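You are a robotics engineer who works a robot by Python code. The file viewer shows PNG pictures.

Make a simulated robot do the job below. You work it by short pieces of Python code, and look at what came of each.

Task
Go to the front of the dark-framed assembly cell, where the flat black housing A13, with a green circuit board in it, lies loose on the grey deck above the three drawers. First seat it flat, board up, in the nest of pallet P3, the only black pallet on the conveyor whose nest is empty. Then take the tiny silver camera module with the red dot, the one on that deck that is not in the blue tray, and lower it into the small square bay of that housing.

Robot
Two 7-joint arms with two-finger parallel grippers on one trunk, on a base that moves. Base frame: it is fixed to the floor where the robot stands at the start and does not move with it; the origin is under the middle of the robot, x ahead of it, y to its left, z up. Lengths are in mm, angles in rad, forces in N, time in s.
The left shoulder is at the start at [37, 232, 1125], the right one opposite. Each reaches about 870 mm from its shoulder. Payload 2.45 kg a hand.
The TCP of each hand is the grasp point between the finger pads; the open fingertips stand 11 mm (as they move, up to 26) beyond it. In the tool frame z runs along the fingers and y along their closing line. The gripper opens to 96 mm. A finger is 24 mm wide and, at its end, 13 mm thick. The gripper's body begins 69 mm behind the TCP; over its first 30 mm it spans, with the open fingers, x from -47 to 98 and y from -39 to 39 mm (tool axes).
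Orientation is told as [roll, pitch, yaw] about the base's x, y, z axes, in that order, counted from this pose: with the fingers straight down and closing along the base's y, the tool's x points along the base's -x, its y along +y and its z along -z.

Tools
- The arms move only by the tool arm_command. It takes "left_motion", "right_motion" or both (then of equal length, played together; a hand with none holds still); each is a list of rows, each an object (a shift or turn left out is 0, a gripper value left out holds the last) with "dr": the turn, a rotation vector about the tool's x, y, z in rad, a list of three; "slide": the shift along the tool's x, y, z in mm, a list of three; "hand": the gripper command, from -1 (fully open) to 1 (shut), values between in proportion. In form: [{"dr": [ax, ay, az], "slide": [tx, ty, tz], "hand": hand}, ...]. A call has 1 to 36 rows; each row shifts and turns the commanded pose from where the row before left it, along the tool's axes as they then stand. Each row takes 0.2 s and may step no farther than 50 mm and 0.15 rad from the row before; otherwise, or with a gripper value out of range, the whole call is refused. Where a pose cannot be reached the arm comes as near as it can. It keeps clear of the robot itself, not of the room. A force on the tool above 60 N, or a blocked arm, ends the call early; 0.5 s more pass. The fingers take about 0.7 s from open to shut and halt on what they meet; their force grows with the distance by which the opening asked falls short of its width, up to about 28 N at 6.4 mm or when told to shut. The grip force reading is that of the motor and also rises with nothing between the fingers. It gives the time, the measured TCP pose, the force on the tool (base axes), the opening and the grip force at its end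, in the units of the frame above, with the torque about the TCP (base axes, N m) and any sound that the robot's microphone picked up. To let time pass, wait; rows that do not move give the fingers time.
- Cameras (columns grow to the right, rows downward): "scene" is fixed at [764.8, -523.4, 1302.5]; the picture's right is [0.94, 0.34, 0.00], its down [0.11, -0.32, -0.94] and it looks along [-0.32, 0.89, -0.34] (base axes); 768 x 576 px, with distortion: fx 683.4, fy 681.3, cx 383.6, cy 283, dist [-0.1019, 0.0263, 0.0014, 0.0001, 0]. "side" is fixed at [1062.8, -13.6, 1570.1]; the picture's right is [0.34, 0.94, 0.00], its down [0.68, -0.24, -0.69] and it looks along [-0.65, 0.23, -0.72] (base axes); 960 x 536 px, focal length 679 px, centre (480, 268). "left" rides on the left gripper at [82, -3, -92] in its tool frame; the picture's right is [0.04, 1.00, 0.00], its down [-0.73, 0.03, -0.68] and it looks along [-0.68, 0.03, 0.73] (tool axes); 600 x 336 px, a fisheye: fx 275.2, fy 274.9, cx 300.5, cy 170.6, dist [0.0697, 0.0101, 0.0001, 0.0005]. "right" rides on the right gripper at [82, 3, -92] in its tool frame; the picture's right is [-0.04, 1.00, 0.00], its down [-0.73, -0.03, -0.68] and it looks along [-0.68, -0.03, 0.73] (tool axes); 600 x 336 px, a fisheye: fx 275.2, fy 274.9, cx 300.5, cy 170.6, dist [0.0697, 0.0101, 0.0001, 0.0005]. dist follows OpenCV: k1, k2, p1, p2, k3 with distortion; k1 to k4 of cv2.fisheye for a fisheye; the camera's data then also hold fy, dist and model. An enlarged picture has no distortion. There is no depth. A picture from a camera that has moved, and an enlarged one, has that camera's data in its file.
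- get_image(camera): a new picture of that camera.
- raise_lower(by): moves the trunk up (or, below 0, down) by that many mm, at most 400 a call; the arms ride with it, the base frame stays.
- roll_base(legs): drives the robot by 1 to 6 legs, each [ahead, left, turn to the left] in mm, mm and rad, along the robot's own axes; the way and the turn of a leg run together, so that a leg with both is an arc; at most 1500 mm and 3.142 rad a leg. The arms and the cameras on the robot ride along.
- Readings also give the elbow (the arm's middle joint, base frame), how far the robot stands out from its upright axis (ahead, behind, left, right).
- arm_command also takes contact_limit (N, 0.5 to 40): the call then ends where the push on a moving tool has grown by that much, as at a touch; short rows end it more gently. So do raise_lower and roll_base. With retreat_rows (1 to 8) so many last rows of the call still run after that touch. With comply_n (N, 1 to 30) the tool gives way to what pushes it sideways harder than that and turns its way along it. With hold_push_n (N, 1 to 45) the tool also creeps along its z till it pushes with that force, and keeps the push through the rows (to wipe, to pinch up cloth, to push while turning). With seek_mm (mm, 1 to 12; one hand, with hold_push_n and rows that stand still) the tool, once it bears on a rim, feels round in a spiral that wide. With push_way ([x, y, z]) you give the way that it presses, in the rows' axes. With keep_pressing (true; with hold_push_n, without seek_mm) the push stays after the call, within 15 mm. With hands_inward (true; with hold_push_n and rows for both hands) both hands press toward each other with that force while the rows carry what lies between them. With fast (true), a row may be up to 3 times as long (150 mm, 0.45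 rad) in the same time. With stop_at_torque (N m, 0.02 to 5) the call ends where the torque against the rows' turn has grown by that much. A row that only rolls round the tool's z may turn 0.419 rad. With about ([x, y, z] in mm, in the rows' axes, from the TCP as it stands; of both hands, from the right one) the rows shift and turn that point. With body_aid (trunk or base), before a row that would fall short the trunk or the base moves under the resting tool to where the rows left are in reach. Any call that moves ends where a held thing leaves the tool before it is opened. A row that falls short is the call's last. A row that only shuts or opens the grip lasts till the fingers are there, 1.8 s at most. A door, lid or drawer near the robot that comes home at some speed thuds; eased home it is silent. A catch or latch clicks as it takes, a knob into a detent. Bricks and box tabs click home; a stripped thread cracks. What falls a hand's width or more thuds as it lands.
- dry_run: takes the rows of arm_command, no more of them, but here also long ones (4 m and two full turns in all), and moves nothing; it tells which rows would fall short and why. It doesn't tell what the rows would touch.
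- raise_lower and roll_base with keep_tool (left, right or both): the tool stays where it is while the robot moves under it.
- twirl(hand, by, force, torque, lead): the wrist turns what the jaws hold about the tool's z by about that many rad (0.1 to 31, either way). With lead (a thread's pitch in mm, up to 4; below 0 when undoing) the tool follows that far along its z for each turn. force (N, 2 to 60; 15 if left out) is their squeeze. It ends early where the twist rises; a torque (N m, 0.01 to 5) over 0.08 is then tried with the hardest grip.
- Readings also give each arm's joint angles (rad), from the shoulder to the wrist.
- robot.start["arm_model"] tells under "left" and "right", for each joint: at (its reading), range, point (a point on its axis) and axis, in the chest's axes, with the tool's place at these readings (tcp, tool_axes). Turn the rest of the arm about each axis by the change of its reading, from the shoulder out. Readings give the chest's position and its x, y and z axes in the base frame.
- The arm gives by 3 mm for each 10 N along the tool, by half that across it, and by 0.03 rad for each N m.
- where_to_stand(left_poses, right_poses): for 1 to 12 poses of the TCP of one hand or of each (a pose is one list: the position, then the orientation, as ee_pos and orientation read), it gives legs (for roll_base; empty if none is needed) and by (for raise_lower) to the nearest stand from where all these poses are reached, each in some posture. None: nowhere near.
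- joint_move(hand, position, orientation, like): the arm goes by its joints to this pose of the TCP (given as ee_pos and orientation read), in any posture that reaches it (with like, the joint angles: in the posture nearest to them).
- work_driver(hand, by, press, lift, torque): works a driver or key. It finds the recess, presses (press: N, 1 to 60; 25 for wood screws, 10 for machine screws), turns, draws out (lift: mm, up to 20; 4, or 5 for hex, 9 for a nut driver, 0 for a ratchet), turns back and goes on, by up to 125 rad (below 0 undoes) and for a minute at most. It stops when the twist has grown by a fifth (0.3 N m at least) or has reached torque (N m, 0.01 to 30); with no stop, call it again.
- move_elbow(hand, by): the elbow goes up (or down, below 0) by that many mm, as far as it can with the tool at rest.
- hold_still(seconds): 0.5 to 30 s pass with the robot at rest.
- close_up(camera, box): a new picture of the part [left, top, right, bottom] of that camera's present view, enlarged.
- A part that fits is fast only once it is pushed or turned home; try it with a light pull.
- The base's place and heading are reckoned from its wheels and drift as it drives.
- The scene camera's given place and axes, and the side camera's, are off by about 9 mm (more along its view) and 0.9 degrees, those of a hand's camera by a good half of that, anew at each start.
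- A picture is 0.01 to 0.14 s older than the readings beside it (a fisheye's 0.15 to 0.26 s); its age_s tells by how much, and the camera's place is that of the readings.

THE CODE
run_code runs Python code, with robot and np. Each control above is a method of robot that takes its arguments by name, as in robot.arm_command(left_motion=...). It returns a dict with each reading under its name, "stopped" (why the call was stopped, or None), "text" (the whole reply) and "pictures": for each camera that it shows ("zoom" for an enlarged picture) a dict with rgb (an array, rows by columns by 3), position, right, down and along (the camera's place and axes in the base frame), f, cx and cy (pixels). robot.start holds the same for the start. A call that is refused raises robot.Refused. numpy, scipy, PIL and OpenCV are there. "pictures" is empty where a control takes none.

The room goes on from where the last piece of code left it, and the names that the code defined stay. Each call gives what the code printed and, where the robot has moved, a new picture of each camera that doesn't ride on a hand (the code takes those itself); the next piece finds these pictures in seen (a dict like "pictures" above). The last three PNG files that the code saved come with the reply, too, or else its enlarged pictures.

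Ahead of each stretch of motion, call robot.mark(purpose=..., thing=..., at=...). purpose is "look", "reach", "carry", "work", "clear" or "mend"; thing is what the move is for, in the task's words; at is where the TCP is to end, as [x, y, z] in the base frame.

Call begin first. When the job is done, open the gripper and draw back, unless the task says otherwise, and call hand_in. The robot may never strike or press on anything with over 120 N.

Request:
begin()

```text
The code runs in /workdir/runs/start0.
clock: 0.0
left_ee_pos: [391.9, 331.7, 1166.6]
left_orientation: [0.0, 0.001, 0.0]
left_contact_force: [-0.3, -0.5, -0.5]
left_ft_torque: [0.0, 0.02, 0.02]
left_opening: 96.0
left_grip_force: 0.2
left_joint angles: [-0.126, 2.271, 0.553, 1.868, 2.299, -1.593, 0.579]
left_elbow: [108.0, 486.3, 1348.2]
right_ee_pos: [451.3, -40.8, 1162.5]
right_orientation: [-0.002, 0.003, 0.0]
right_contact_force: [-0.6, -0.1, -0.2]
right_ft_torque: [-0.01, -0.04, 0.02]
right_opening: 96.1
right_grip_force: 0.0
right_joint angles: [1.937, 0.319, -1.21, 1.553, -1.283, 2.011, -1.792]
right_elbow: [355.9, -313.9, 1228.9]
trunk travel left (down, up): [-293.0, 273.0]
robot x, y, heading: [1.5, -1.2, 0.003]
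stands out: [498.0, 300.0, 569.0, 385.0]
chest position: [21.4, 1.7, 1125.3]
chest axes: [[0.9963, -0.0001, -0.0854], [0.0, 1.0, -0.0017], [0.0854, 0.0017, 0.9963]]
at 0 s; pictures: scene, side
```

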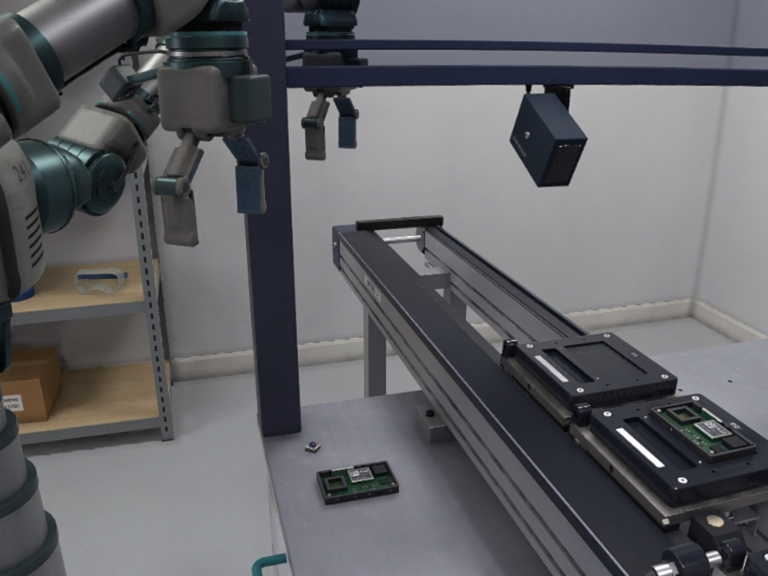

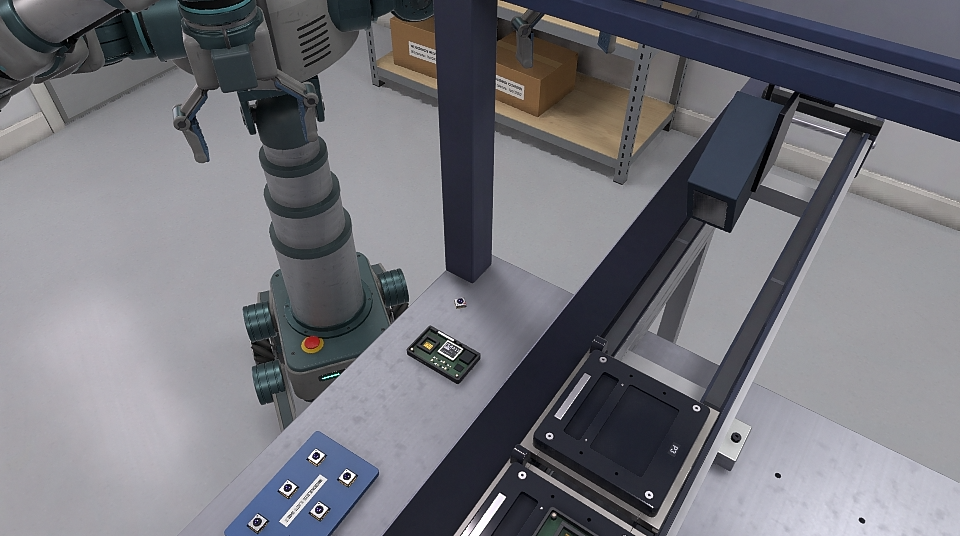

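```python
import numpy as np, cv2, json
from PIL import Image
st=robot.start
print(st.keys())
print(json.dumps(st['arm_model'],default=str)[:3000])
for k,p in st['pictures'].items():
    print(k,{a:(b if a!='rgb' else b.shape) for a,b in p.items()})
def save(p,name):
    Image.fromarray(p['rgb'] if isinstance(p,dict) else p).save(name)
Z={}
def zoom(cam,box,name):
    r=robot.close_up(camera=cam,box=box)
    p=r['pictures']['zoom']; Z[name]=p; save(p,name+'.png')
    print(name,{a:(b if a!='rgb' else b.shape) for a,b in p.items()})
    return p
zoom('side',[390,280,510,390],'s_h')
zoom('scene',[290,420,410,515],'c_h')
zoom('side',[500,330,740,536],'s_p')
```

```text
dict_keys(['stopped', 'text', 'clock', 'left_ee_pos', 'left_orientation', 'left_contact_force', 'left_ft_torque', 'left_opening', 'left_grip_force', 'left_joint angles', 'left_elbow', 'right_ee_pos', 'right_orientation', 'right_contact_force', 'right_ft_torque', 'right_opening', 'right_grip_force', 'right_joint angles', 'right_elbow', 'trunk travel left (down, up)', 'robot x, y, heading', 'stands out', 'chest position', 'chest axes', 'pictures', 'arm_model'])
{"left": {"at": [-0.12479, 2.27067, 0.55292, 1.8682, 2.2986, -1.59314, 0.57962], "range": [[-1.15192, 2.96706], [-0.40143, 2.56563], [-2.56563, 2.56563], [0.03491, 2.51327], [-2.86234, 2.86234], [-2.00713, 2.00713], [-3.00197, 3.00197]], "point": [[15.6, 159.5, 1.3], [15.5, 230.4, 1.4], [23.5, 309.1, 67.4], [69.4, 482.3, 230.3], [163.9, 445.9, 261.2], [342.9, 328.0, 281.6], [347.8, 328.1, 226.8]], "axis": [[0.0001, -1.0, -0.0017], [0.9927, 0.0004, -0.1207], [-0.0776, -0.7638, -0.6408], [0.4427, 0.5495, -0.7086], [-0.8314, 0.5476, -0.0948], [-0.5453, -0.8367, -0.0508], [-0.0885, -0.0027, 0.9961]], "slides": [false, false, false, false, false, false, false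], "tcp": [361.2, 328.6, 75.8], "tool_axes": [[-0.9961, -0.0001, -0.0885], [-0.0004, 1.0, 0.0027], [0.0885, 0.0027, -0.9961]]}, "right": {"at": [1.93749, 0.3194, -1.20899, 1.55352, -1.28247, 2.01044, -1.79263], "range": [[-1.15192, 2.96706], [-0.40143, 2.56563], [-2.56563, 2.56563], [0.03491, 2.51327], [-2.86234, 2.86234], [-2.00713, 2.00713], [-3.00197, 3.00197]], "point": [[15.6, -163.4, 0.7], [15.6, -234.3, 0.6], [106.7, -266.7, 35.9], [323.8, -315.2, 131.7], [366.9, -235.9, 186.9], [401.5, -46.0, 282.5], [406.4, -45.8, 227.7]], "axis": [[0.0001, -1.0, -0.0017], [0.3622, 0.0017, -0.9321], [0.885, -0.3144, 0.3433], [-0.4423, -0.3376, 0.8309], [0.1607, 0.8817, 0.4437], [-0.9717, 0.2201, -0.0856], [0.0883, 0.0024, -0.9961]], "slides": [false, false, false, false, false, false, false], "tcp": [419.7, -45.5, 76.7], "tool_axes": [[-0.9961, 0.0001, -0.0883], [-0.0001, 1.0, 0.0024], [0.0883, 0.0024, -0.9961]]}}
scene {'position': array([ 764.8, -523.4, 1302.5]), 'right': array([0.9411, 0.3381, 0.    ]), 'down': array([ 0.1139, -0.3172, -0.9415]), 'along': array([-0.3183,  0.8861, -0.337 ]), 'f': 683.4, 'cx': 383.6, 'cy': 283.0, 'fy': 681.3, 'dist': array([-1.019e-01,  2.630e-02,  1.400e-03,  1.000e-04,  0.000e+00]), 'model': 'radial', 'age_s': 0.091, 'rgb': (576, 768, 3)}
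right {'position': array([ 369. ,  -36.3, 1256. ]), 'right': array([ 0.0402,  0.9992, -0.0014]), 'down': array([ 0.7345, -0.0286,  0.678 ]), 'along': array([ 0.6774, -0.0284, -0.7351]), 'f': 275.2, 'cx': 300.5, 'cy': 170.6, 'fy': 274.9, 'dist': array([0.0697, 0.0101, 0.0001, 0.0005]), 'model': 'fisheye', 'age_s': 0.213, 'rgb': (336, 600, 3)}
left {'position': array([ 310.5,  330.3, 1259.3]), 'right': array([-3.950e-02,  9.992e-01, -8.000e-04]), 'down': array([0.7342, 0.0296, 0.6783]), 'along': array([ 0.6777,  0.0262, -0.7348]), 'f': 275.2, 'cx': 300.5, 'cy': 170.6, 'fy': 274.9, 'dist': array([0.0697, 0.0101, 0.0001, 0.0005]), 'model': 'fisheye', 'age_s': 0.244, 'rgb': (336, 600, 3)}
side {'position': array([1062.8,  -13.6, 1570.1]), 'right': array([0.3367, 0.9416, 0.    ]), 'down': array([ 0.6792, -0.2429, -0.6927]), 'along': array([-0.6522,  0.2332, -0.7213]), 'f': 679.3, 'cx': 480.0, 'cy': 268.0, 'age_s': 0.096, 'rgb': (536, 960, 3)}
s_h {'position': array([1062.8,  -13.6, 1570.1]), 'right': array([0.3367, 0.9416, 0.    ]), 'down': array([ 0.6792, -0.2429, -0.6927]), 'along': array([-0.6522,  0.2332, -0.7213]), 'f': 3309.9, 'cx': 626.2, 'cy': -58.5, 'age_s': 0.096, 'rgb': (536, 960, 3)}
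c_h {'position': array([ 764.8, -523.4, 1302.5]), 'right': array([0.9411, 0.3381, 0.    ]), 'down': array([ 0.1139, -0.3172, -0.9415]), 'along': array([-0.3183,  0.8861, -0.337 ]), 'f': 4030.1, 'cx': 584.8, 'cy': -813.2, 'age_s': 0.091, 'rgb': (576, 768, 3)}
s_p {'position': array([1062.8,  -13.6, 1570.1]), 'right': array([0.3367, 0.9416, 0.    ]), 'down': array([ 0.6792, -0.2429, -0.6927]), 'along': array([-0.6522,  0.2332, -0.7213]), 'f': 1767.4, 'cx': 115.7, 'cy': -161.3, 'age_s': 0.096, 'rgb': (536, 960, 3)}
at 0 s; pictures: s_h.png, c_h.png, s_p.png
```

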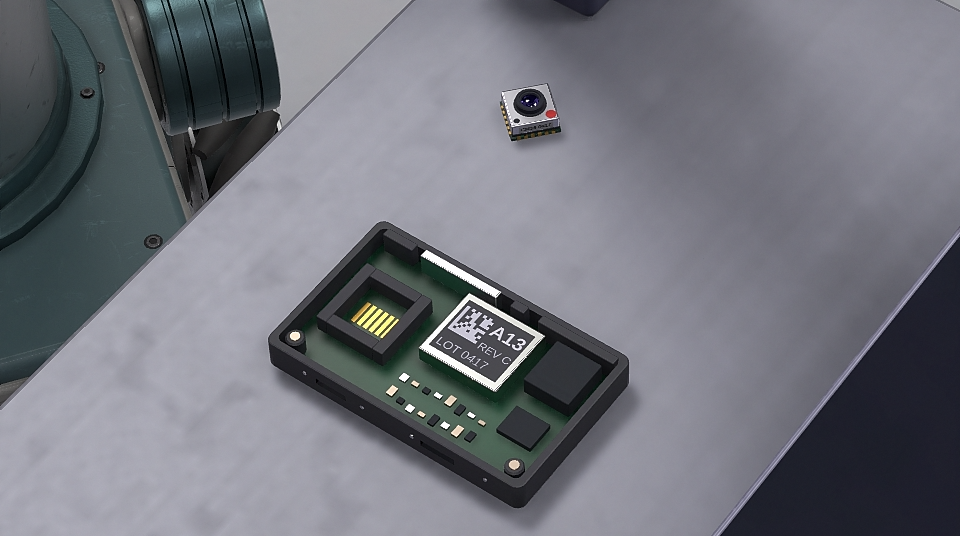

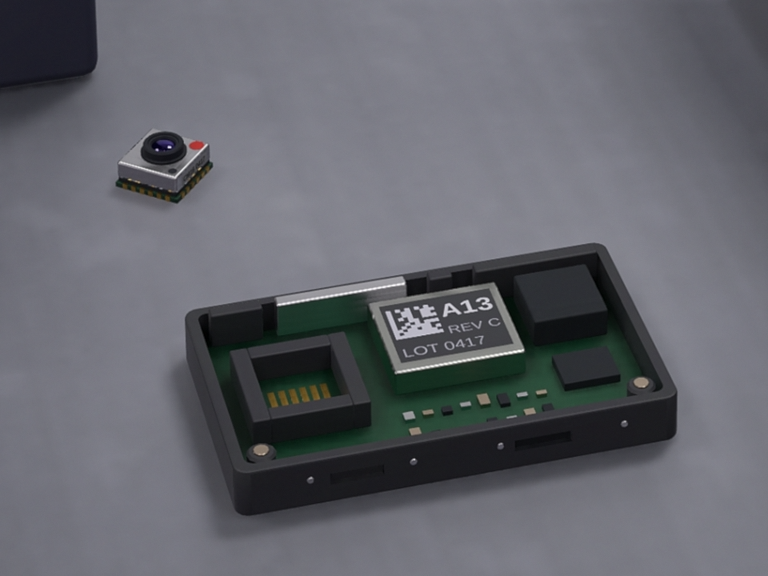

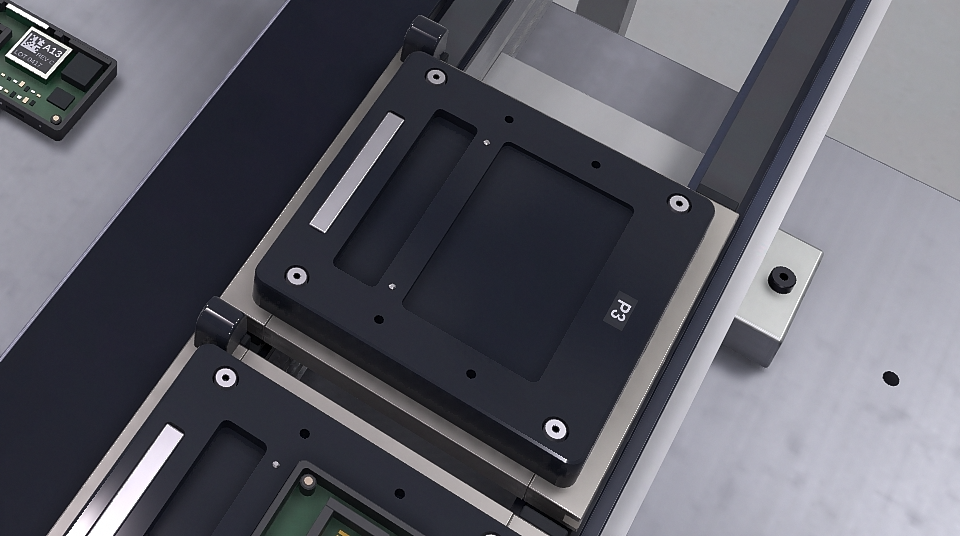

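```python
zoom('scene',[490,310,690,430],'c_p')
zoom('scene',[590,380,768,520],'c_p2')
a=np.vstack([st['pictures']['left']['rgb'],st['pictures']['right']['rgb']])
save(cv2.resize(a,None,fx=1.6,fy=1.6,interpolation=cv2.INTER_CUBIC),'hands.png')
```

```text
c_p {'position': array([ 764.8, -523.4, 1302.5]), 'right': array([0.9411, 0.3381, 0.    ]), 'down': array([ 0.1139, -0.3172, -0.9415]), 'along': array([-0.3183,  0.8861, -0.337 ]), 'f': 2533.0, 'cx': -395.5, 'cy': -41.9, 'age_s': 0.091, 'rgb': (576, 768, 3)}
c_p2 {'position': array([ 764.8, -523.4, 1302.5]), 'right': array([0.9411, 0.3381, 0.    ]), 'down': array([ 0.1139, -0.3172, -0.9415]), 'along': array([-0.3183,  0.8861, -0.337 ]), 'f': 2638.0, 'cx': -792.7, 'cy': -379.5, 'age_s': 0.091, 'rgb': (576, 768, 3)}
at 0 s; pictures: c_p.png, c_p2.png, hands.png
```

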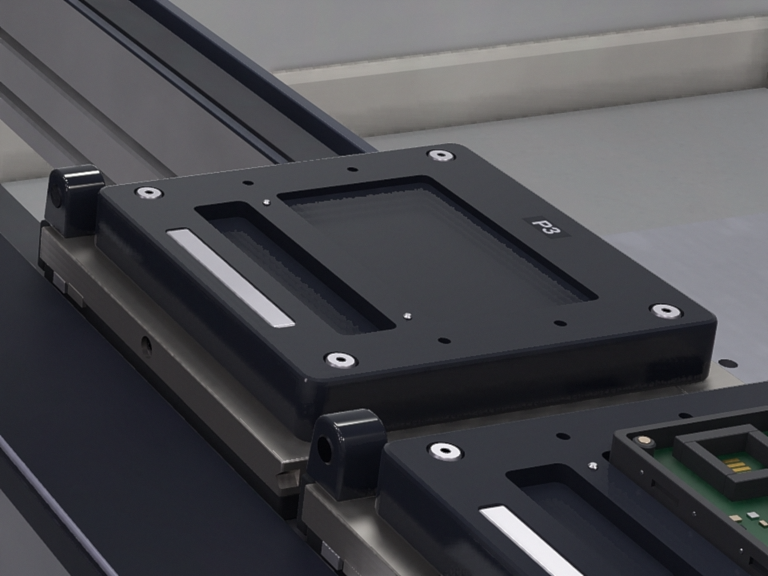

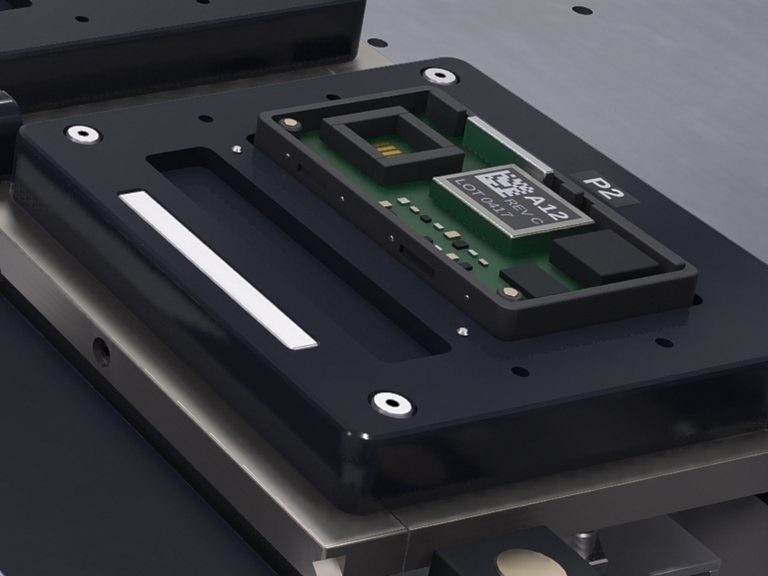

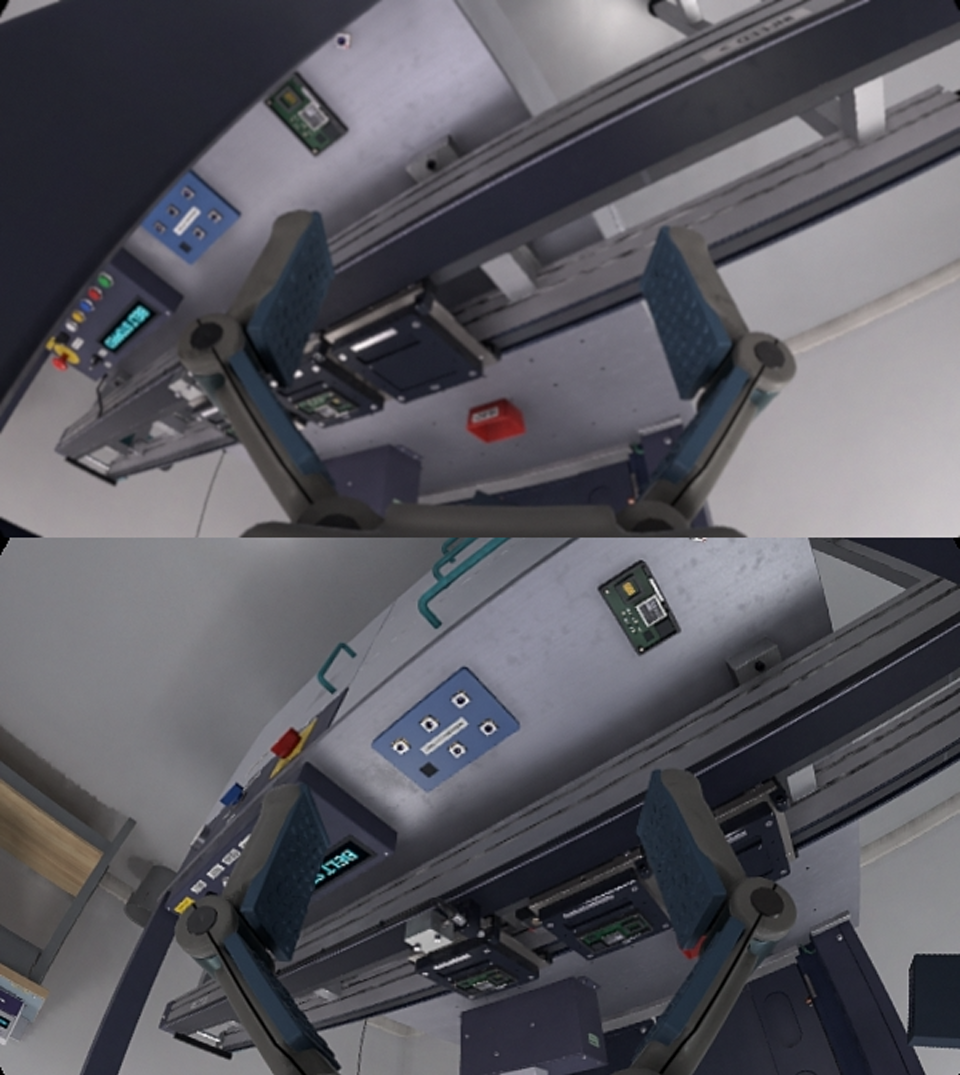

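```python
def K_of(p): return np.array([[p['f'],0,p['cx']],[0,p.get('fy',p['f']),p['cy']],[0,0,1.]])
def Rc(p): return np.array([p['right'],p['down'],p['along']],float)
def norm_pt(p,u,v):
    pt=np.array([[[u,v]]],float); m=p.get('model')
    if m=='fisheye': x=cv2.fisheye.undistortPoints(pt,K_of(p),np.array(p['dist'],float))[0,0]
    elif m=='radial': x=cv2.undistortPoints(pt,K_of(p),np.array(p['dist'],float))[0,0]
    else: x=[(u-p['cx'])/p['f'],(v-p['cy'])/p.get('fy',p['f'])]
    return np.array([x[0],x[1],1.])
def ray(p,u,v):
    d=Rc(p).T@norm_pt(p,u,v); return np.array(p['position'],float),d/np.linalg.norm(d)
def proj(p,P):
    P=np.atleast_2d(np.array(P,float)); c=(P-p['position'])@Rc(p).T; m=p.get('model')
    if m=='fisheye': return cv2.fisheye.projectPoints(c[None],np.zeros(3),np.zeros(3),K_of(p),np.array(p['dist'],float))[0][0]
    d=np.array(p['dist'],float) if m=='radial' else np.zeros(5)
    return cv2.projectPoints(c,np.zeros(3),np.zeros(3),K_of(p),d)[0][:,0]
def tri(*obs):
    A=np.zeros((3,3));b=np.zeros(3);rs=[ray(*o) for o in obs]
    for o,d in rs:
        M=np.eye(3)-np.outer(d,d);A+=M;b+=M@o
    P=np.linalg.solve(A,b)
    return P,[round(float(np.linalg.norm(np.cross(P-o,d))),1) for o,d in rs]
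def onz(p,u,v,z):
    o,d=ray(p,u,v); return o+d*(z-o[2])/d[2]
np.set_printoptions(precision=2,suppress=True,linewidth=150)
pairs={
'h_screw1':(('s_h',295,336.5),('c_h',261,451)),
'h_screw2':(('s_h',514,465),('c_h',641,382.5)),
'sh_TL':(('s_h',470,293),('c_h',369,303)),
'sh_TR':(('s_h',545,337),('c_h',495,283)),
'sh_BR':(('s_h',496,390),('c_h',525,351)),
'sh_BL':(('s_h',420,346),('c_h',394,372)),
'reddot':(('s_h',551.5,114),('c_h',196.5,145.5)),
'p_s1':(('s_p',435.5,76.5),('c_p',148.5,192)),
'p_s2':(('s_p',679,203),('c_p',441,155)),
'p_s3':(('s_p',555.5,428.5),('c_p',666,311)),
'p_s4':(('s_p',296.5,275.5),('c_p',341,359)),
'p_pin1':(('s_p',486.5,143),('c_p',266.5,202)),
'p_pin2':(('s_p',392,286.5),('c_p',407.5,316)),
'p2_s1':(('s_p',225.5,377.5),('c_p',445,451)),
}
T={}
for k,(a,b) in pairs.items():
    P,e=tri((Z[a[0]],a[1],a[2]),(Z[b[0]],b[1],b[2])); T[k]=P; print(k,P,e)
```

```text
h_screw1 [474.22  93.43 788.55] [0.5, 0.5]
h_screw2 [539.37 139.63 789.18] [0.6, 0.6]
sh_TL [475.7  146.88 788.35] [0.8, 0.8]
sh_TR [498.46 162.71 788.28] [0.9, 0.9]
sh_BR [512.32 143.09 788.13] [0.3, 0.3]
sh_BL [489.41 127.11 788.02] [0.6, 0.6]
reddot [413.88 193.34 784.87] [1.2, 1.2]
p_s1 [674.49 274.3  938.33] [0.5, 0.5]
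p_s2 [766.33 339.92 938.34] [0.4, 0.4]
p_s3 [836.22 242.78 937.95] [0.2, 0.2]
p_s4 [744.6  177.08 938.25] [0.3, 0.3]
p_pin1 [713.12 278.82 938.67] [0.6, 0.6]
p_pin2 [761.8  210.92 938.6 ] [0.0, 0.0]
p2_s1 [775.68 133.8  937.78] [0.5, 0.5]
at 0 s; pictures: none, as the robot has not moved
```

```python
S=st['pictures']
save(cv2.resize(S['scene']['rgb'],None,fx=2,fy=2,interpolation=cv2.INTER_CUBIC),'a.png')
save(cv2.resize(S['side']['rgb'],None,fx=2,fy=2,interpolation=cv2.INTER_CUBIC),'b.png')
a=np.vstack([S['left']['rgb'],S['right']['rgb']])
a=(255*(a/255.)**0.65).astype(np.uint8)
save(cv2.resize(a,None,fx=2,fy=2,interpolation=cv2.INTER_CUBIC),'hands.png')
```

```text
at 0 s; pictures: a.png, b.png, hands.png
```

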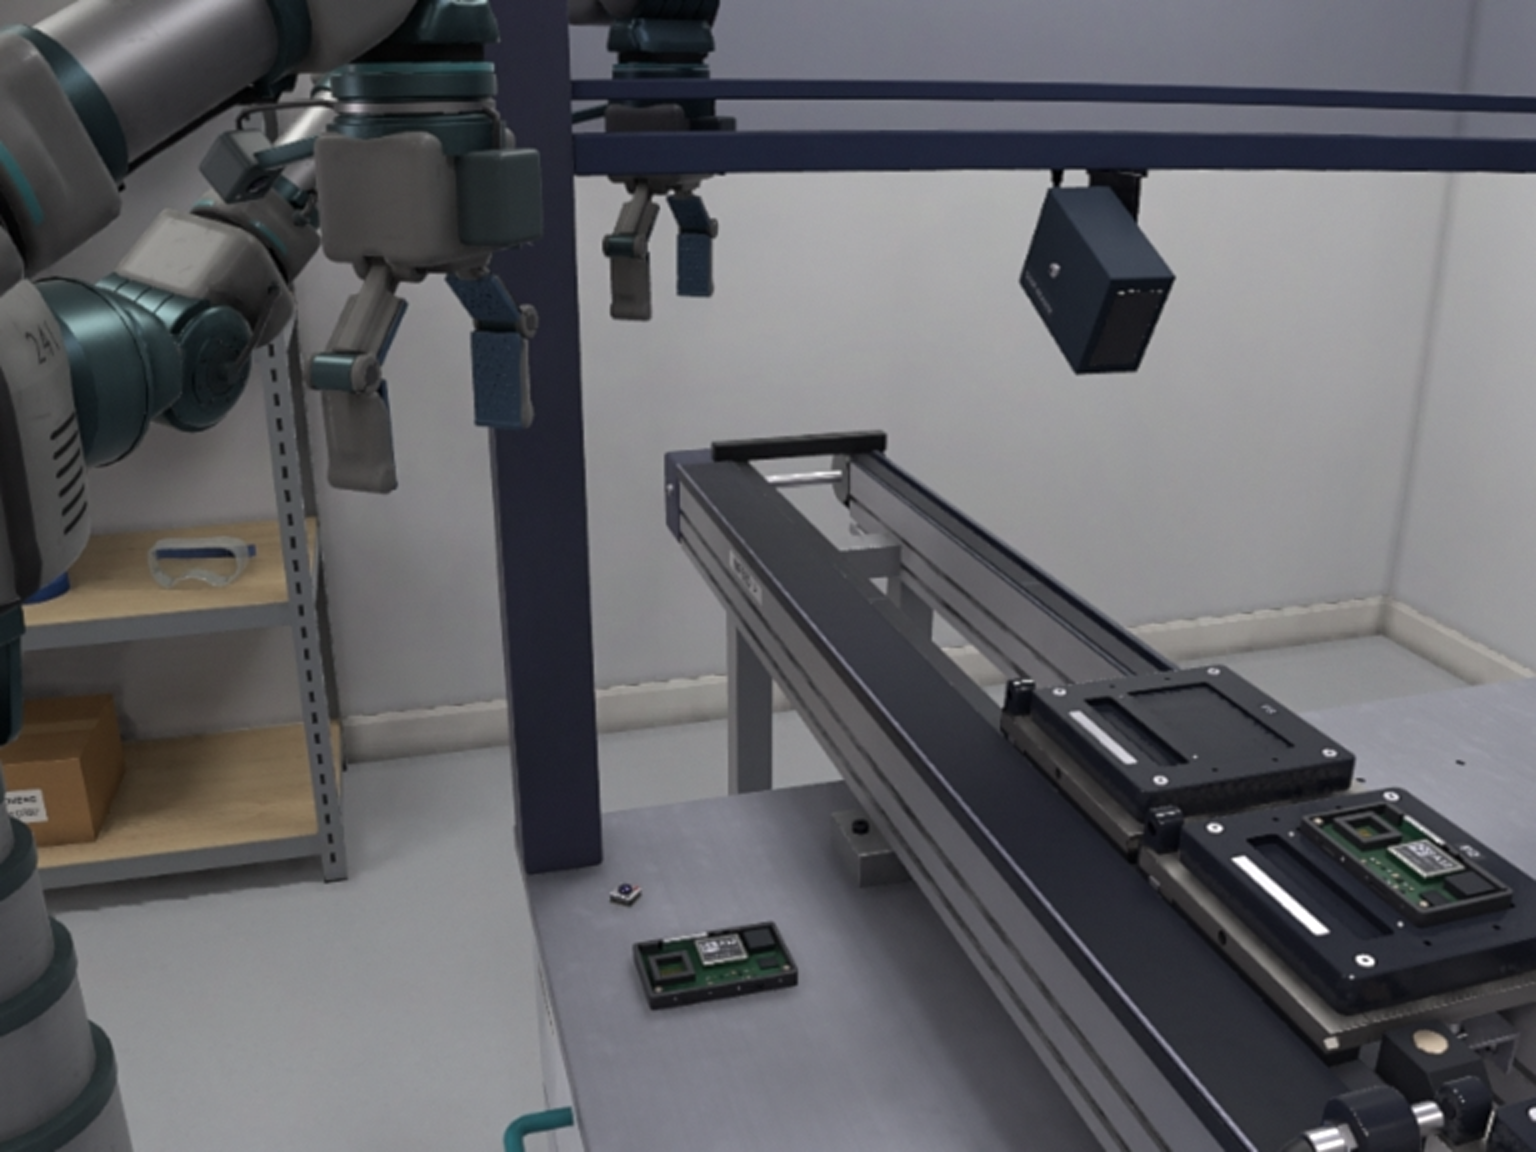

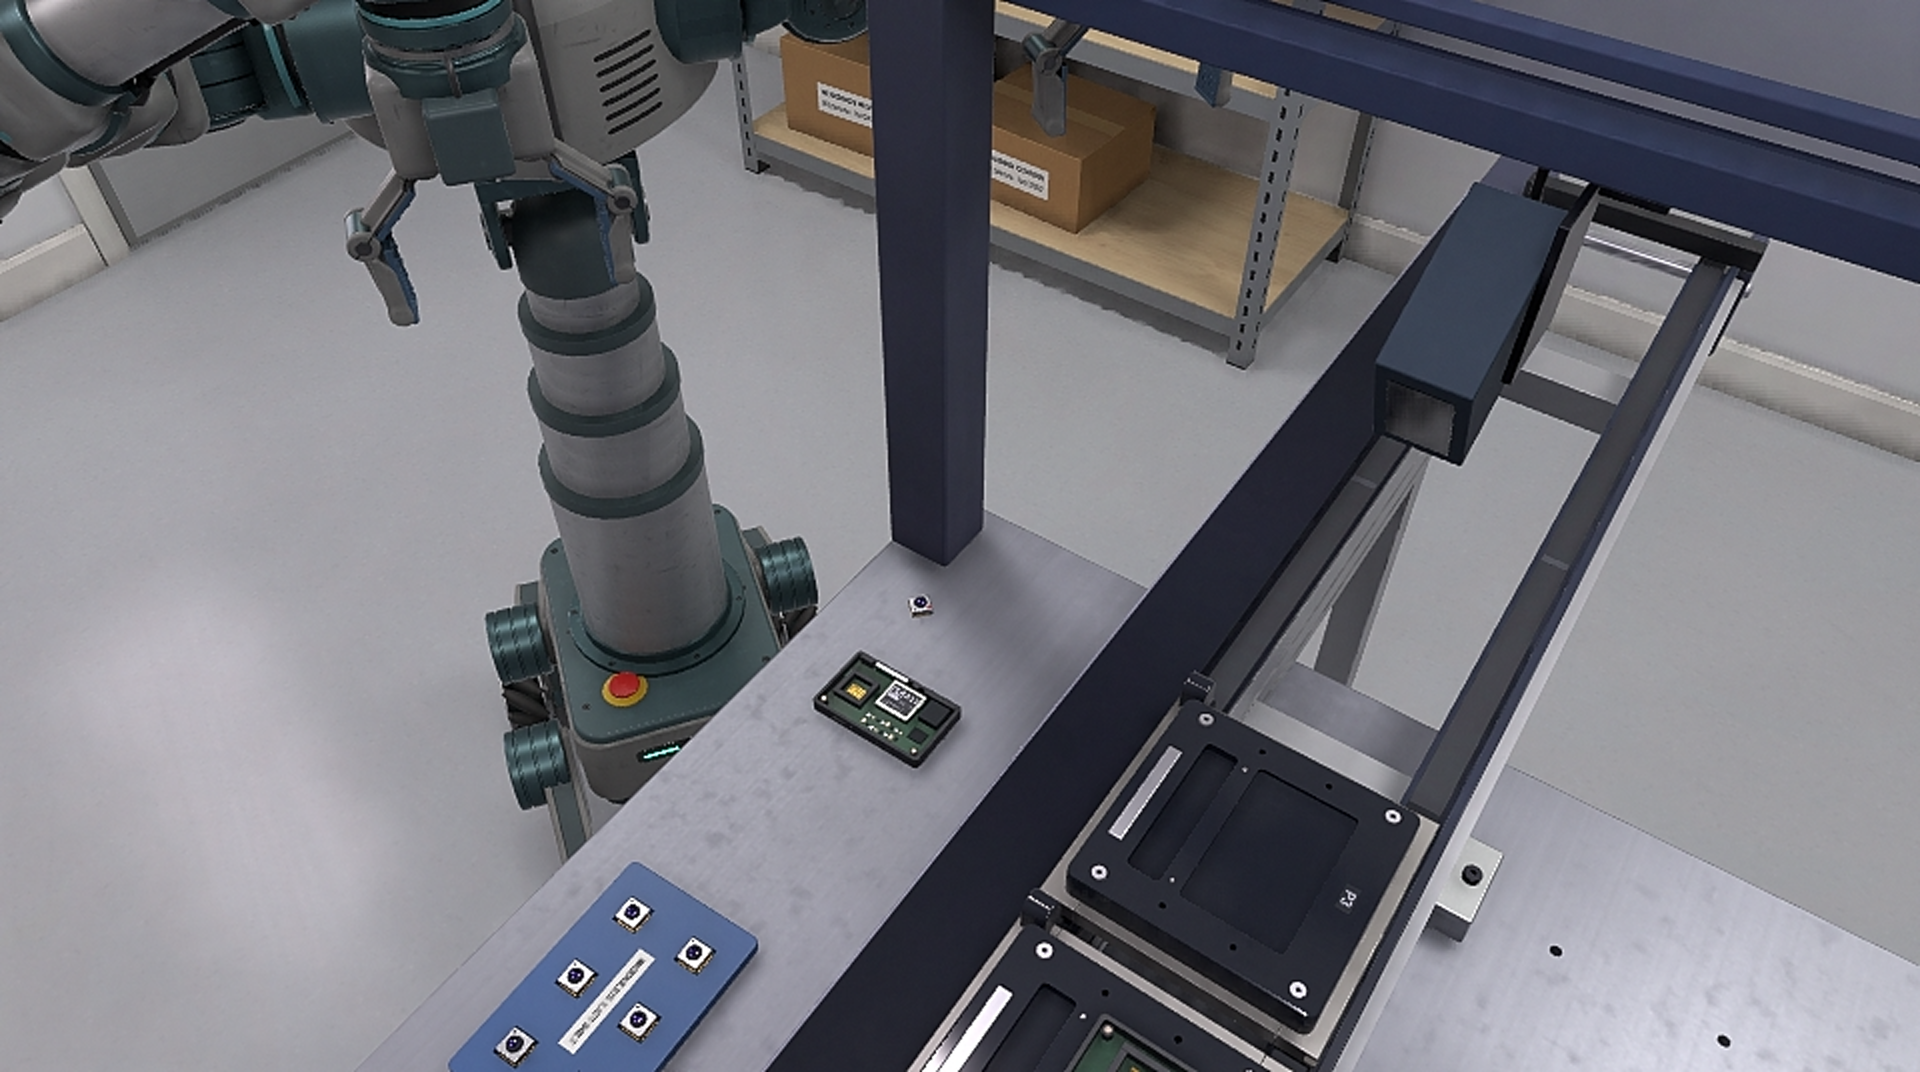

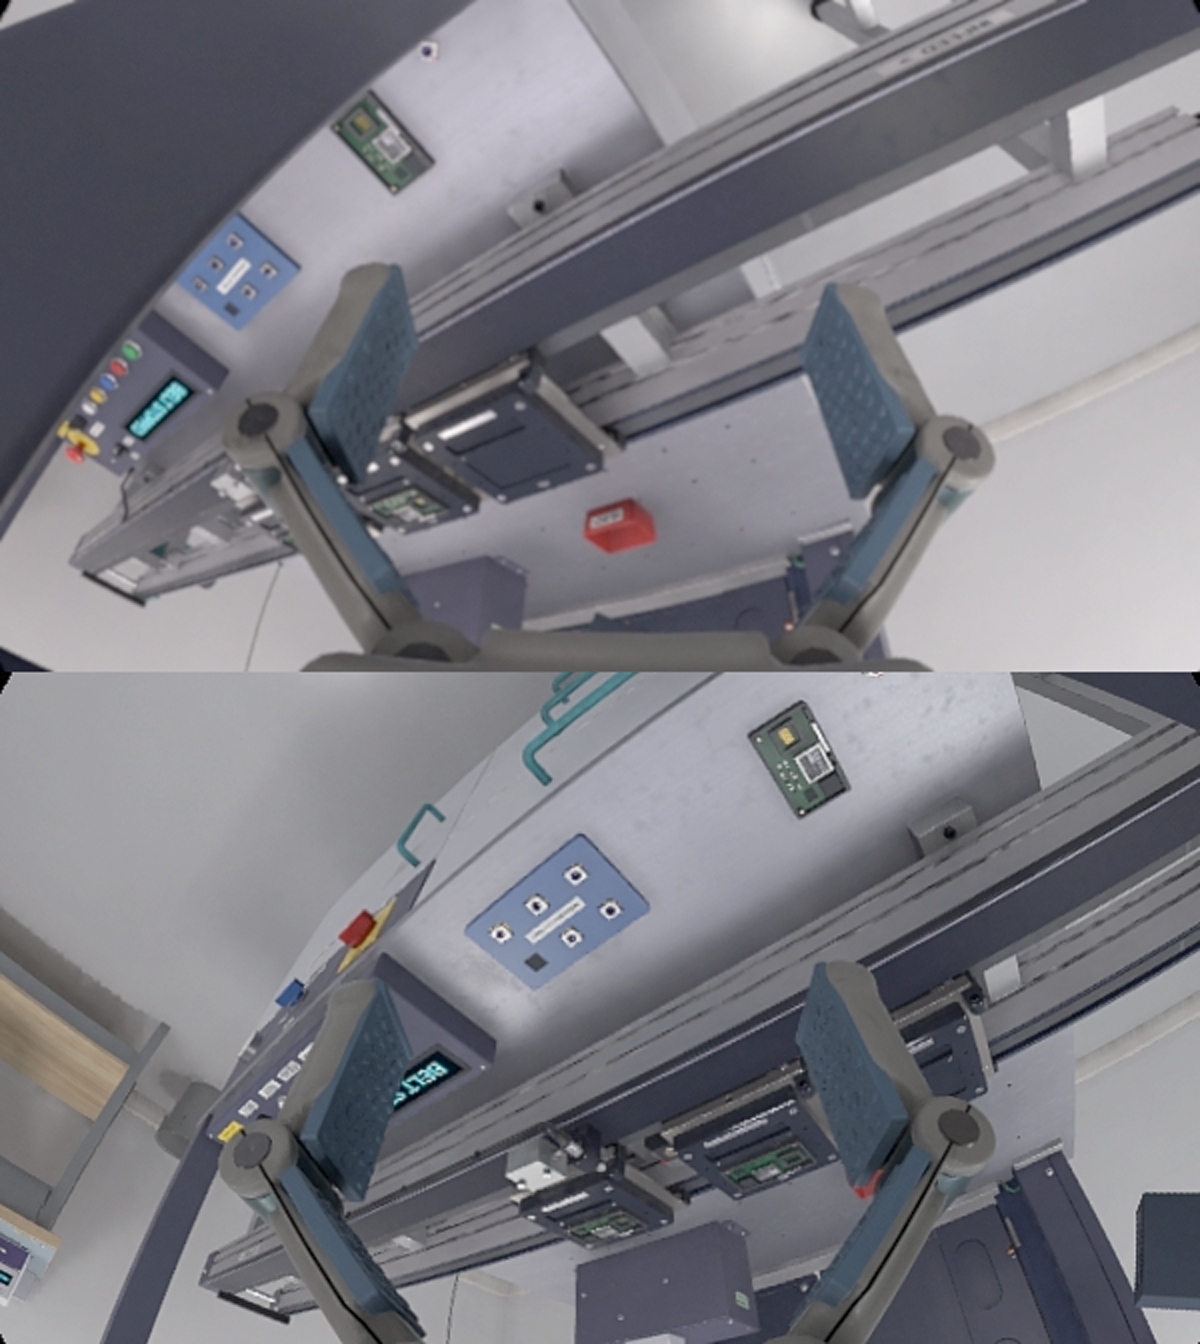

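```python
th=np.radians(35.7); U=np.array([np.cos(th),np.sin(th),0]);V=np.array([-np.sin(th),np.cos(th),0]);W=np.array([0,0,1.])
C=np.array([U,V,W])
def cell(P): return C@np.array(P,float)
def base(c): return C.T@np.array(c,float)
sc,sd=S['scene'],S['side']
def t2(n,a,b):
    P,e=tri((sc,a[0]/2,a[1]/2),(sd,b[0]/2,b[1]/2)); print(n,P,cell(P),e)
t2('post front-right',(527,873),(892,541))
t2('post back-right',(602,862),(945,566))
print('post back-left',cell(onz(sd,983/2,528/2,779)))
t2('scanner low front',(1077,373),(1376,428))
t2('scanner low back',(1138,371),(1461,464))
t2('scanner mid front',(1110,279),(1378,364))
t2('scanner mid back',(1175,277),(1470,401))
t2('scanner top front',(1054,188),(1476,183))
t2('scanner top back',(1109,186),(1565,209))
for q in [(892,541),(355,1071),(620,790)]: print('deck front',cell(onz(sd,q[0]/2,q[1]/2,779)))
for q in [(988,510),(1145,590),(1919,965)]: print('deck left',cell(onz(sd,q[0]/2,q[1]/2,779)))
for q in [(635,862),(758,940),(450,1062)]: print('tray',cell(onz(sd,q[0]/2,q[1]/2,785)))
for k,P in T.items(): print(k,cell(P))
# lines: intersect planes
def plane(p,a,b):
    o,d1=ray(p,*a);_,d2=ray(p,*b);n=np.cross(d1,d2);n/=np.linalg.norm(n);return n,n@o
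def line(n,pa,a1,a2,pb,b1,b2):
    nn,dd=plane(pb,b1,b2)
    for a in (a1,a2):
        o,d=ray(pa,*a);print(n,cell(o+d*(dd-nn@o)/(nn@d)))
h=lambda x,y:(x/2,y/2)
line('beam lower inner edge',sc,h(577,174),h(1530,172),sd,h(1010,3),h(1915,282))
line('conveyor front top edge',sd,h(1145,592),h(768,1068),sc,h(683,470),h(1250,1148))
for n in ['left_ee_pos','right_ee_pos','left_elbow','right_elbow']: print(n,cell(st[n]))
R_=S['right']
for n,q in [('handle',(527,760-672)),('handle0',(547,780-672)),('panel corner',(382,955-672)),('panel c2',(495,1065-672)),('post right',(225,1140-672))]:
    print(n,cell(onz(R_,q[0]/2,q[1]/2,779)),cell(onz(R_,q[0]/2,q[1]/2,680)))
print(cell(tri((sc,513/2,1135/2),(R_,640/2,0))[0]))
print(proj(R_,[T['h_screw1'],T['h_screw2']])*2+[0,672],proj(S['left'],[T['h_screw1'],T['h_screw2'],T['p_s1'],T['p_s2'],T['p_s3']])*2)
```

```text
post front-right [332.84 188.86 780.81] [380.5  -40.86 780.81] [2.3, 2.3]
post back-right [375.21 219.44 781.92] [432.75 -40.75 781.92] [1.4, 1.4]
post back-left [433.75  11.91 779.  ]
scanner low front [ 661.95  345.67 1127.77] [ 739.27 -105.57 1127.77] [0.3, 0.3]
scanner low back [ 697.8   370.25 1127.29] [ 782.73 -106.53 1127.29] [0.1, 0.1]
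scanner mid front [ 681.6   318.25 1191.27] [ 739.23 -139.3  1191.27] [1.3, 1.3]
scanner mid back [ 717.93  340.86 1192.09] [ 781.93 -142.14 1192.09] [0.8, 0.8]
scanner top front [ 634.49  385.91 1239.59] [ 740.45  -56.86 1239.59] [0.3, 0.3]
scanner top back [ 666.89  409.03 1240.62] [ 780.26  -56.99 1240.62] [0.2, 0.2]
deck front [381.66 -41.78 779.  ]
deck front [ 378.76 -565.02  779.  ]
deck front [ 368.96 -336.67  779.  ]
deck left [425.61  31.37 779.  ]
deck left [574.96  27.71 779.  ]
deck left [1121.68   28.21  779.  ]
tray [ 419.86 -373.27  785.  ]
tray [ 521.53 -369.64  785.  ]
tray [ 423.68 -530.58  785.  ]
h_screw1 [ 439.63 -200.85  788.55]
h_screw2 [ 519.5  -201.35  789.18]
sh_TL [ 472.02 -158.31  788.35]
sh_TR [ 499.74 -158.74  788.28]
sh_BR [ 499.55 -182.75  788.13]
sh_BL [ 471.61 -182.37  788.02]
reddot [448.93 -84.51 784.87]
p_s1 [ 707.81 -170.84  938.33]
p_s2 [ 820.68 -171.15  938.34]
p_s3 [ 820.75 -290.81  937.95]
p_s4 [ 708.01 -290.7   938.25]
p_pin1 [ 741.81 -189.7   938.67]
p_pin2 [ 741.73 -273.25  938.6 ]
p2_s1 [ 707.99 -343.99  937.78]
beam lower inner edge [ 434.58  -49.32 1252.68]
beam lower inner edge [1138.92  -49.72 1250.92]
conveyor front top edge [619.34 -76.18 901.89]
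conveyor front top edge [ 619.54 -457.77  900.76]
left_ee_pos [ 511.82   40.68 1166.6 ]
right_ee_pos [ 342.68 -296.49 1162.5 ]
left_elbow [ 371.48  331.89 1348.2 ]
right_elbow [ 105.85 -462.6  1228.9 ]
handle [ 350.51 -383.18  779.  ] [ 365.46 -411.9   680.  ]
handle0 [ 375.52 -381.8   779.  ] [ 395.66 -410.23  680.  ]
panel corner [ 403.88 -655.13  779.  ] [ 429.9  -740.29  680.  ]
panel c2 [ 612.15 -682.58  779.  ] [ 681.4  -773.44  680.  ]
post right [  452.05 -1247.92   779.  ] [  488.08 -1456.11   680.  ]
[ 348.21 -263.35  756.34]
[[763.41 719.69]
 [805.98 793.81]] [[335.7  116.19]
 [393.21 178.12]
 [521.47 395.47]
 [592.88 458.07]
 [503.12 491.02]]
at 0 s; pictures: none, as the robot has not moved
```

```python
zoom('side',[220,240,430,440],'s_base')
nest=base([776,-231,965]); hs=base([480,-180,806]); md=base([443.6,-83.6,806])
print(nest,hs,md)
for yaw in [th-np.pi/2,th+np.pi/2,th]:
    r=robot.where_to_stand(right_poses=[list(nest)+[0,0,yaw]]); print(yaw,r['text'])
r=robot.where_to_stand(right_poses=[list(nest)+[0,0,th-np.pi/2],list(hs)+[0,0,th],list(md)+[0,0,th]]); print(r)
r=robot.where_to_stand(left_poses=[list(nest)+[0,0,th-np.pi/2],list(hs)+[0,0,th],list(md)+[0,0,th]]); print(r)
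zoom('right',[200,0,400,110],'r_front')
zoom('right',[240,240,350,300],'r_p1')
```

```text
s_base {'position': array([1062.8,  -13.6, 1570.1]), 'right': array([0.34, 0.94, 0.  ]), 'down': array([ 0.68, -0.24, -0.69]), 'along': array([-0.65,  0.23, -0.72]), 'f': 1820.4, 'cx': 895.4, 'cy': 75.0, 'age_s': 0.096, 'rgb': (536, 960, 3)}
[764.97 265.24 965.  ] [494.84 133.92 806.  ] [409.02 190.97 806.  ]
-0.9477137838329208 legs: [[75.0, 0.0, 0.0], [0.0, 0.0, 1.571]]
by: 0.0
2.1938788697568725 legs: [[75.0, 0.0, 0.0], [0.0, 0.0, 1.571]]
by: 0.0
0.6230825429619757 legs: [[75.0, 0.0, 0.0], [0.0, 0.0, 1.571]]
by: 0.0
{'stopped': None, 'text': 'legs: [[75.0, 0.0, 0.0], [0.0, 0.0, 1.571]]\nby: 100.0', 'legs': [[75.0, 0.0, 0.0], [0.0, 0.0, 1.571]], 'by': 100.0, 'pictures': {}}
{'stopped': None, 'text': 'legs: [[150.0, -150.0, 0.0], [0.0, 0.0, -0.524]]\nby: 100.0', 'legs': [[150.0, -150.0, 0.0], [0.0, 0.0, -0.524]], 'by': 100.0, 'pictures': {}}
r_front {'position': array([ 369. ,  -36.3, 1256. ]), 'right': array([ 0.04,  1.  , -0.  ]), 'down': array([ 0.73, -0.03,  0.68]), 'along': array([ 0.68, -0.03, -0.74]), 'f': 713.6, 'cx': 301.4, 'cy': 635.8, 'age_s': 0.213, 'rgb': (600, 600, 3)}
r_p1 {'position': array([ 369. ,  -36.3, 1256. ]), 'right': array([ 0.04,  1.  , -0.  ]), 'down': array([ 0.73, -0.03,  0.68]), 'along': array([ 0.68, -0.03, -0.74]), 'f': 1397.4, 'cx': 330.7, 'cy': -233.7, 'age_s': 0.213, 'rgb': (600, 600, 3)}
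at 0 s; pictures: scene, side, s_base.png, r_front.png, r_p1.png
```

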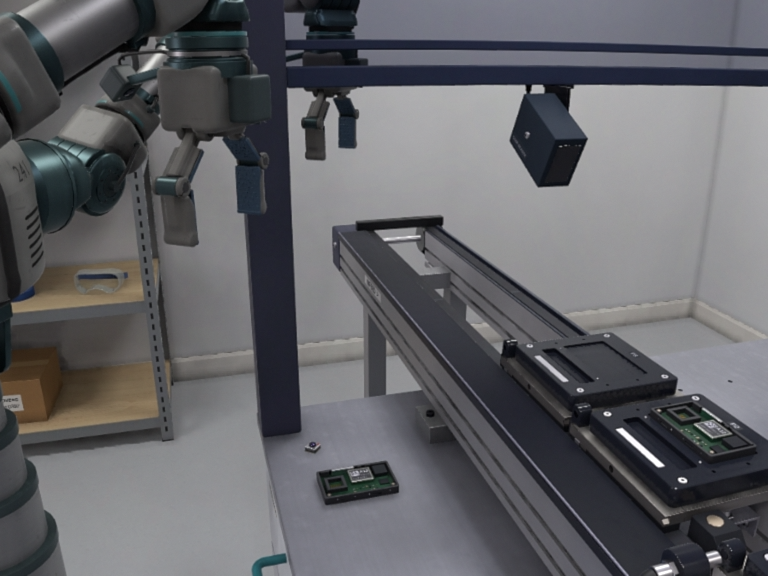

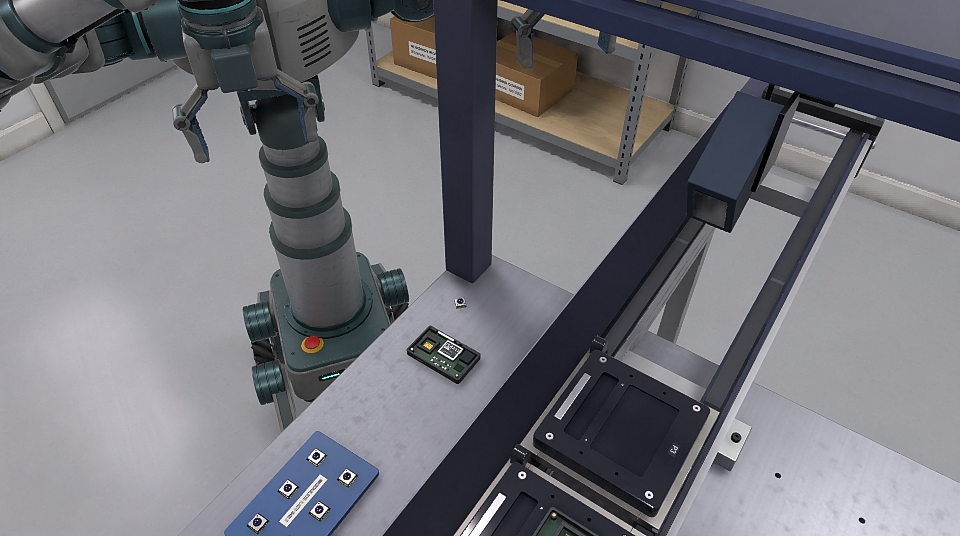

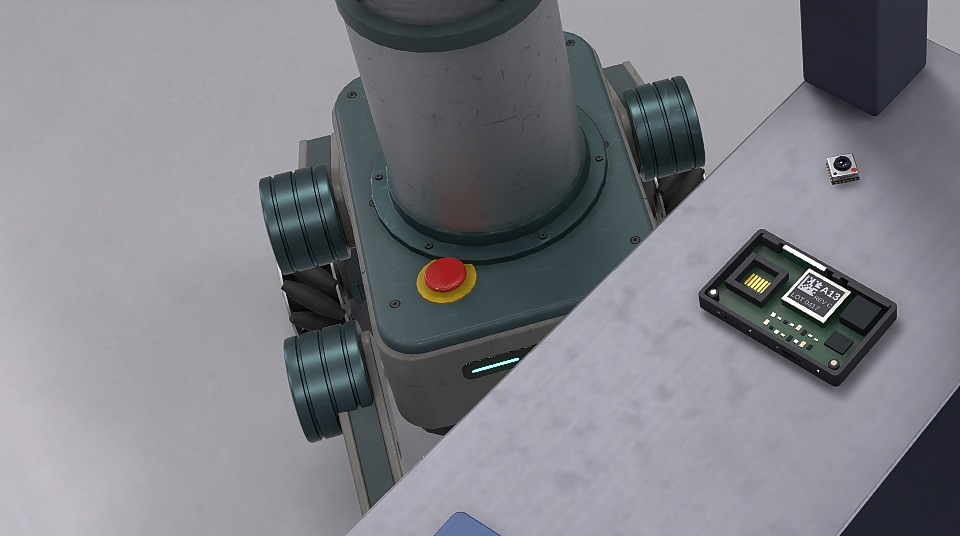

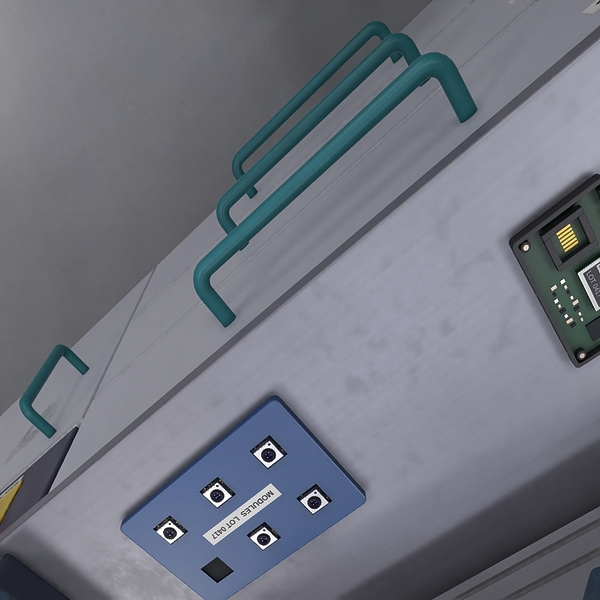

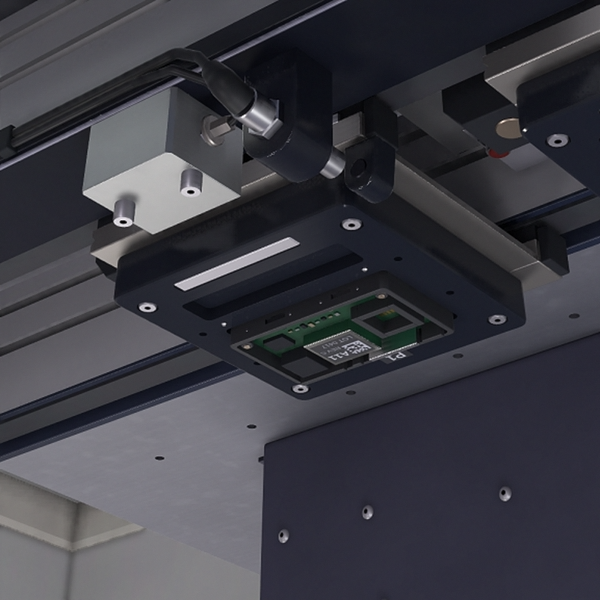

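```python
b=Z['s_base']
for z in [350,380,400,420,450]:
    print(z,[onz(b,*q,z)[:2] for q in [(352,95),(570,42),(635,240),(395,303)]])
for z in [200,250,300]:
    print('pods',z,[onz(b,*q,z)[:2] for q in [(268,225),(697,122),(294,390)]])
for z in [60,100,150]:
    print('wheel',z,[onz(b,*q,z)[:2] for q in [(282,290),(291,325),(705,175),(301,143),(628,63),(365,510),(392,480)]])
rf=Z['r_front']
P,e=tri((sc,571/2,1115/2),(rf,467,117));print(cell(P),e)
P,e=tri((sc,518/2,1128/2),(rf,436,64));print(cell(P),e)
def onu(p,u_,v_,uu):
    o,d=ray(p,u_,v_);return o+d*(uu-o@U)/(d@U)
for q in [(436,64),(400,42),(378,27),(203,275),(222,207),(238,160),(467,117),(228,320),(253,195),(155,268),(80,425),(437,0)]:
    print(q,cell(onu(rf,*q,348)),cell(onu(rf,*q,380)))
```

```text
350 [array([-184.64,  -98.2 ]), array([-184.77,  105.68]), array([ 68.77, 105.43]), array([ 66.73, -98.24])]
380 [array([-153.97,  -96.12]), array([-154.09,  102.75]), array([ 93.22, 102.5 ]), array([ 91.22, -96.16])]
400 [array([-133.52,  -94.73]), array([-133.64,  100.8 ]), array([109.51, 100.55]), array([107.55, -94.77])]
420 [array([-113.07,  -93.35]), array([-113.19,   98.84]), array([125.8,  98.6]), array([123.88, -93.38])]
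450 [array([-82.4 , -91.27]), array([-82.52,  95.91]), array([150.25,  95.67]), array([148.37, -91.3 ])]
pods 200 [array([-190.95, -209.57]), array([-181.59,  216.81]), array([  10.74, -208.9 ])]
pods 250 [array([-145.2 , -202.42]), array([-136.17,  208.4 ]), array([  49.13, -201.78])]
pods 300 [array([ -99.44, -195.27]), array([-90.76, 199.99]), array([  87.53, -194.65])]
wheel 60 [array([-226.03, -225.64]), array([-177.78, -222.21]), array([-230.05,  227.77]), array([-426.27, -182.01]), array([-424.97,  189.69]), array([  61.54, -182.51]), array([  37.79, -153.71])]
wheel 100 [array([-191.89, -220.02]), array([-144.92, -216.68]), array([-195.8 ,  221.38]), array([-386.82, -177.55]), array([-385.56,  184.31]), array([  88.06, -178.03]), array([  64.94, -150.  ])]
wheel 150 [array([-149.22, -213.  ]), array([-103.84, -209.78]), array([-152.99,  213.38]), array([-337.52, -171.97]), array([-336.3 ,  177.58]), array([ 121.22, -172.44]), array([  98.88, -145.36])]
[ 386.45 -204.05  710.55] [5.1, 5.1]
[ 353.2  -205.72  708.94] [4.4, 4.4]
(436, 64) [ 348.   -210.13  775.73] [ 380.   -194.16  554.67]
(400, 42) [ 348.   -210.85  592.47] [ 380.   -195.22  287.07]
(378, 27) [ 348.   -210.56  386.07] [ 380.   -194.8   -14.33]
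(203, 275) [ 348.   -378.3   774.12] [ 380.   -439.75  552.32]
(222, 207) [ 348.   -384.6   575.05] [ 380.   -448.95  261.63]
(238, 160) [ 348.   -385.81  361.4 ] [ 380.   -450.71  -50.36]
(467, 117) [ 348.   -219.44  920.98] [ 380.   -207.77  766.77]
(228, 320) [ 348.   -342.26  919.15] [ 380.   -387.12  764.11]
(253, 195) [ 348.   -345.06  655.71] [ 380.  -391.2  379.4]
(155, 268) [ 348.   -467.48  560.49] [ 380.   -569.97  240.36]
(80, 425) [ 348.   -459.74  876.39] [ 380.   -558.66  701.66]
(437, 0) [ 348.   -175.28  560.83] [ 380.   -143.28  240.87]
at 0 s; pictures: none, as the robot has not moved
```

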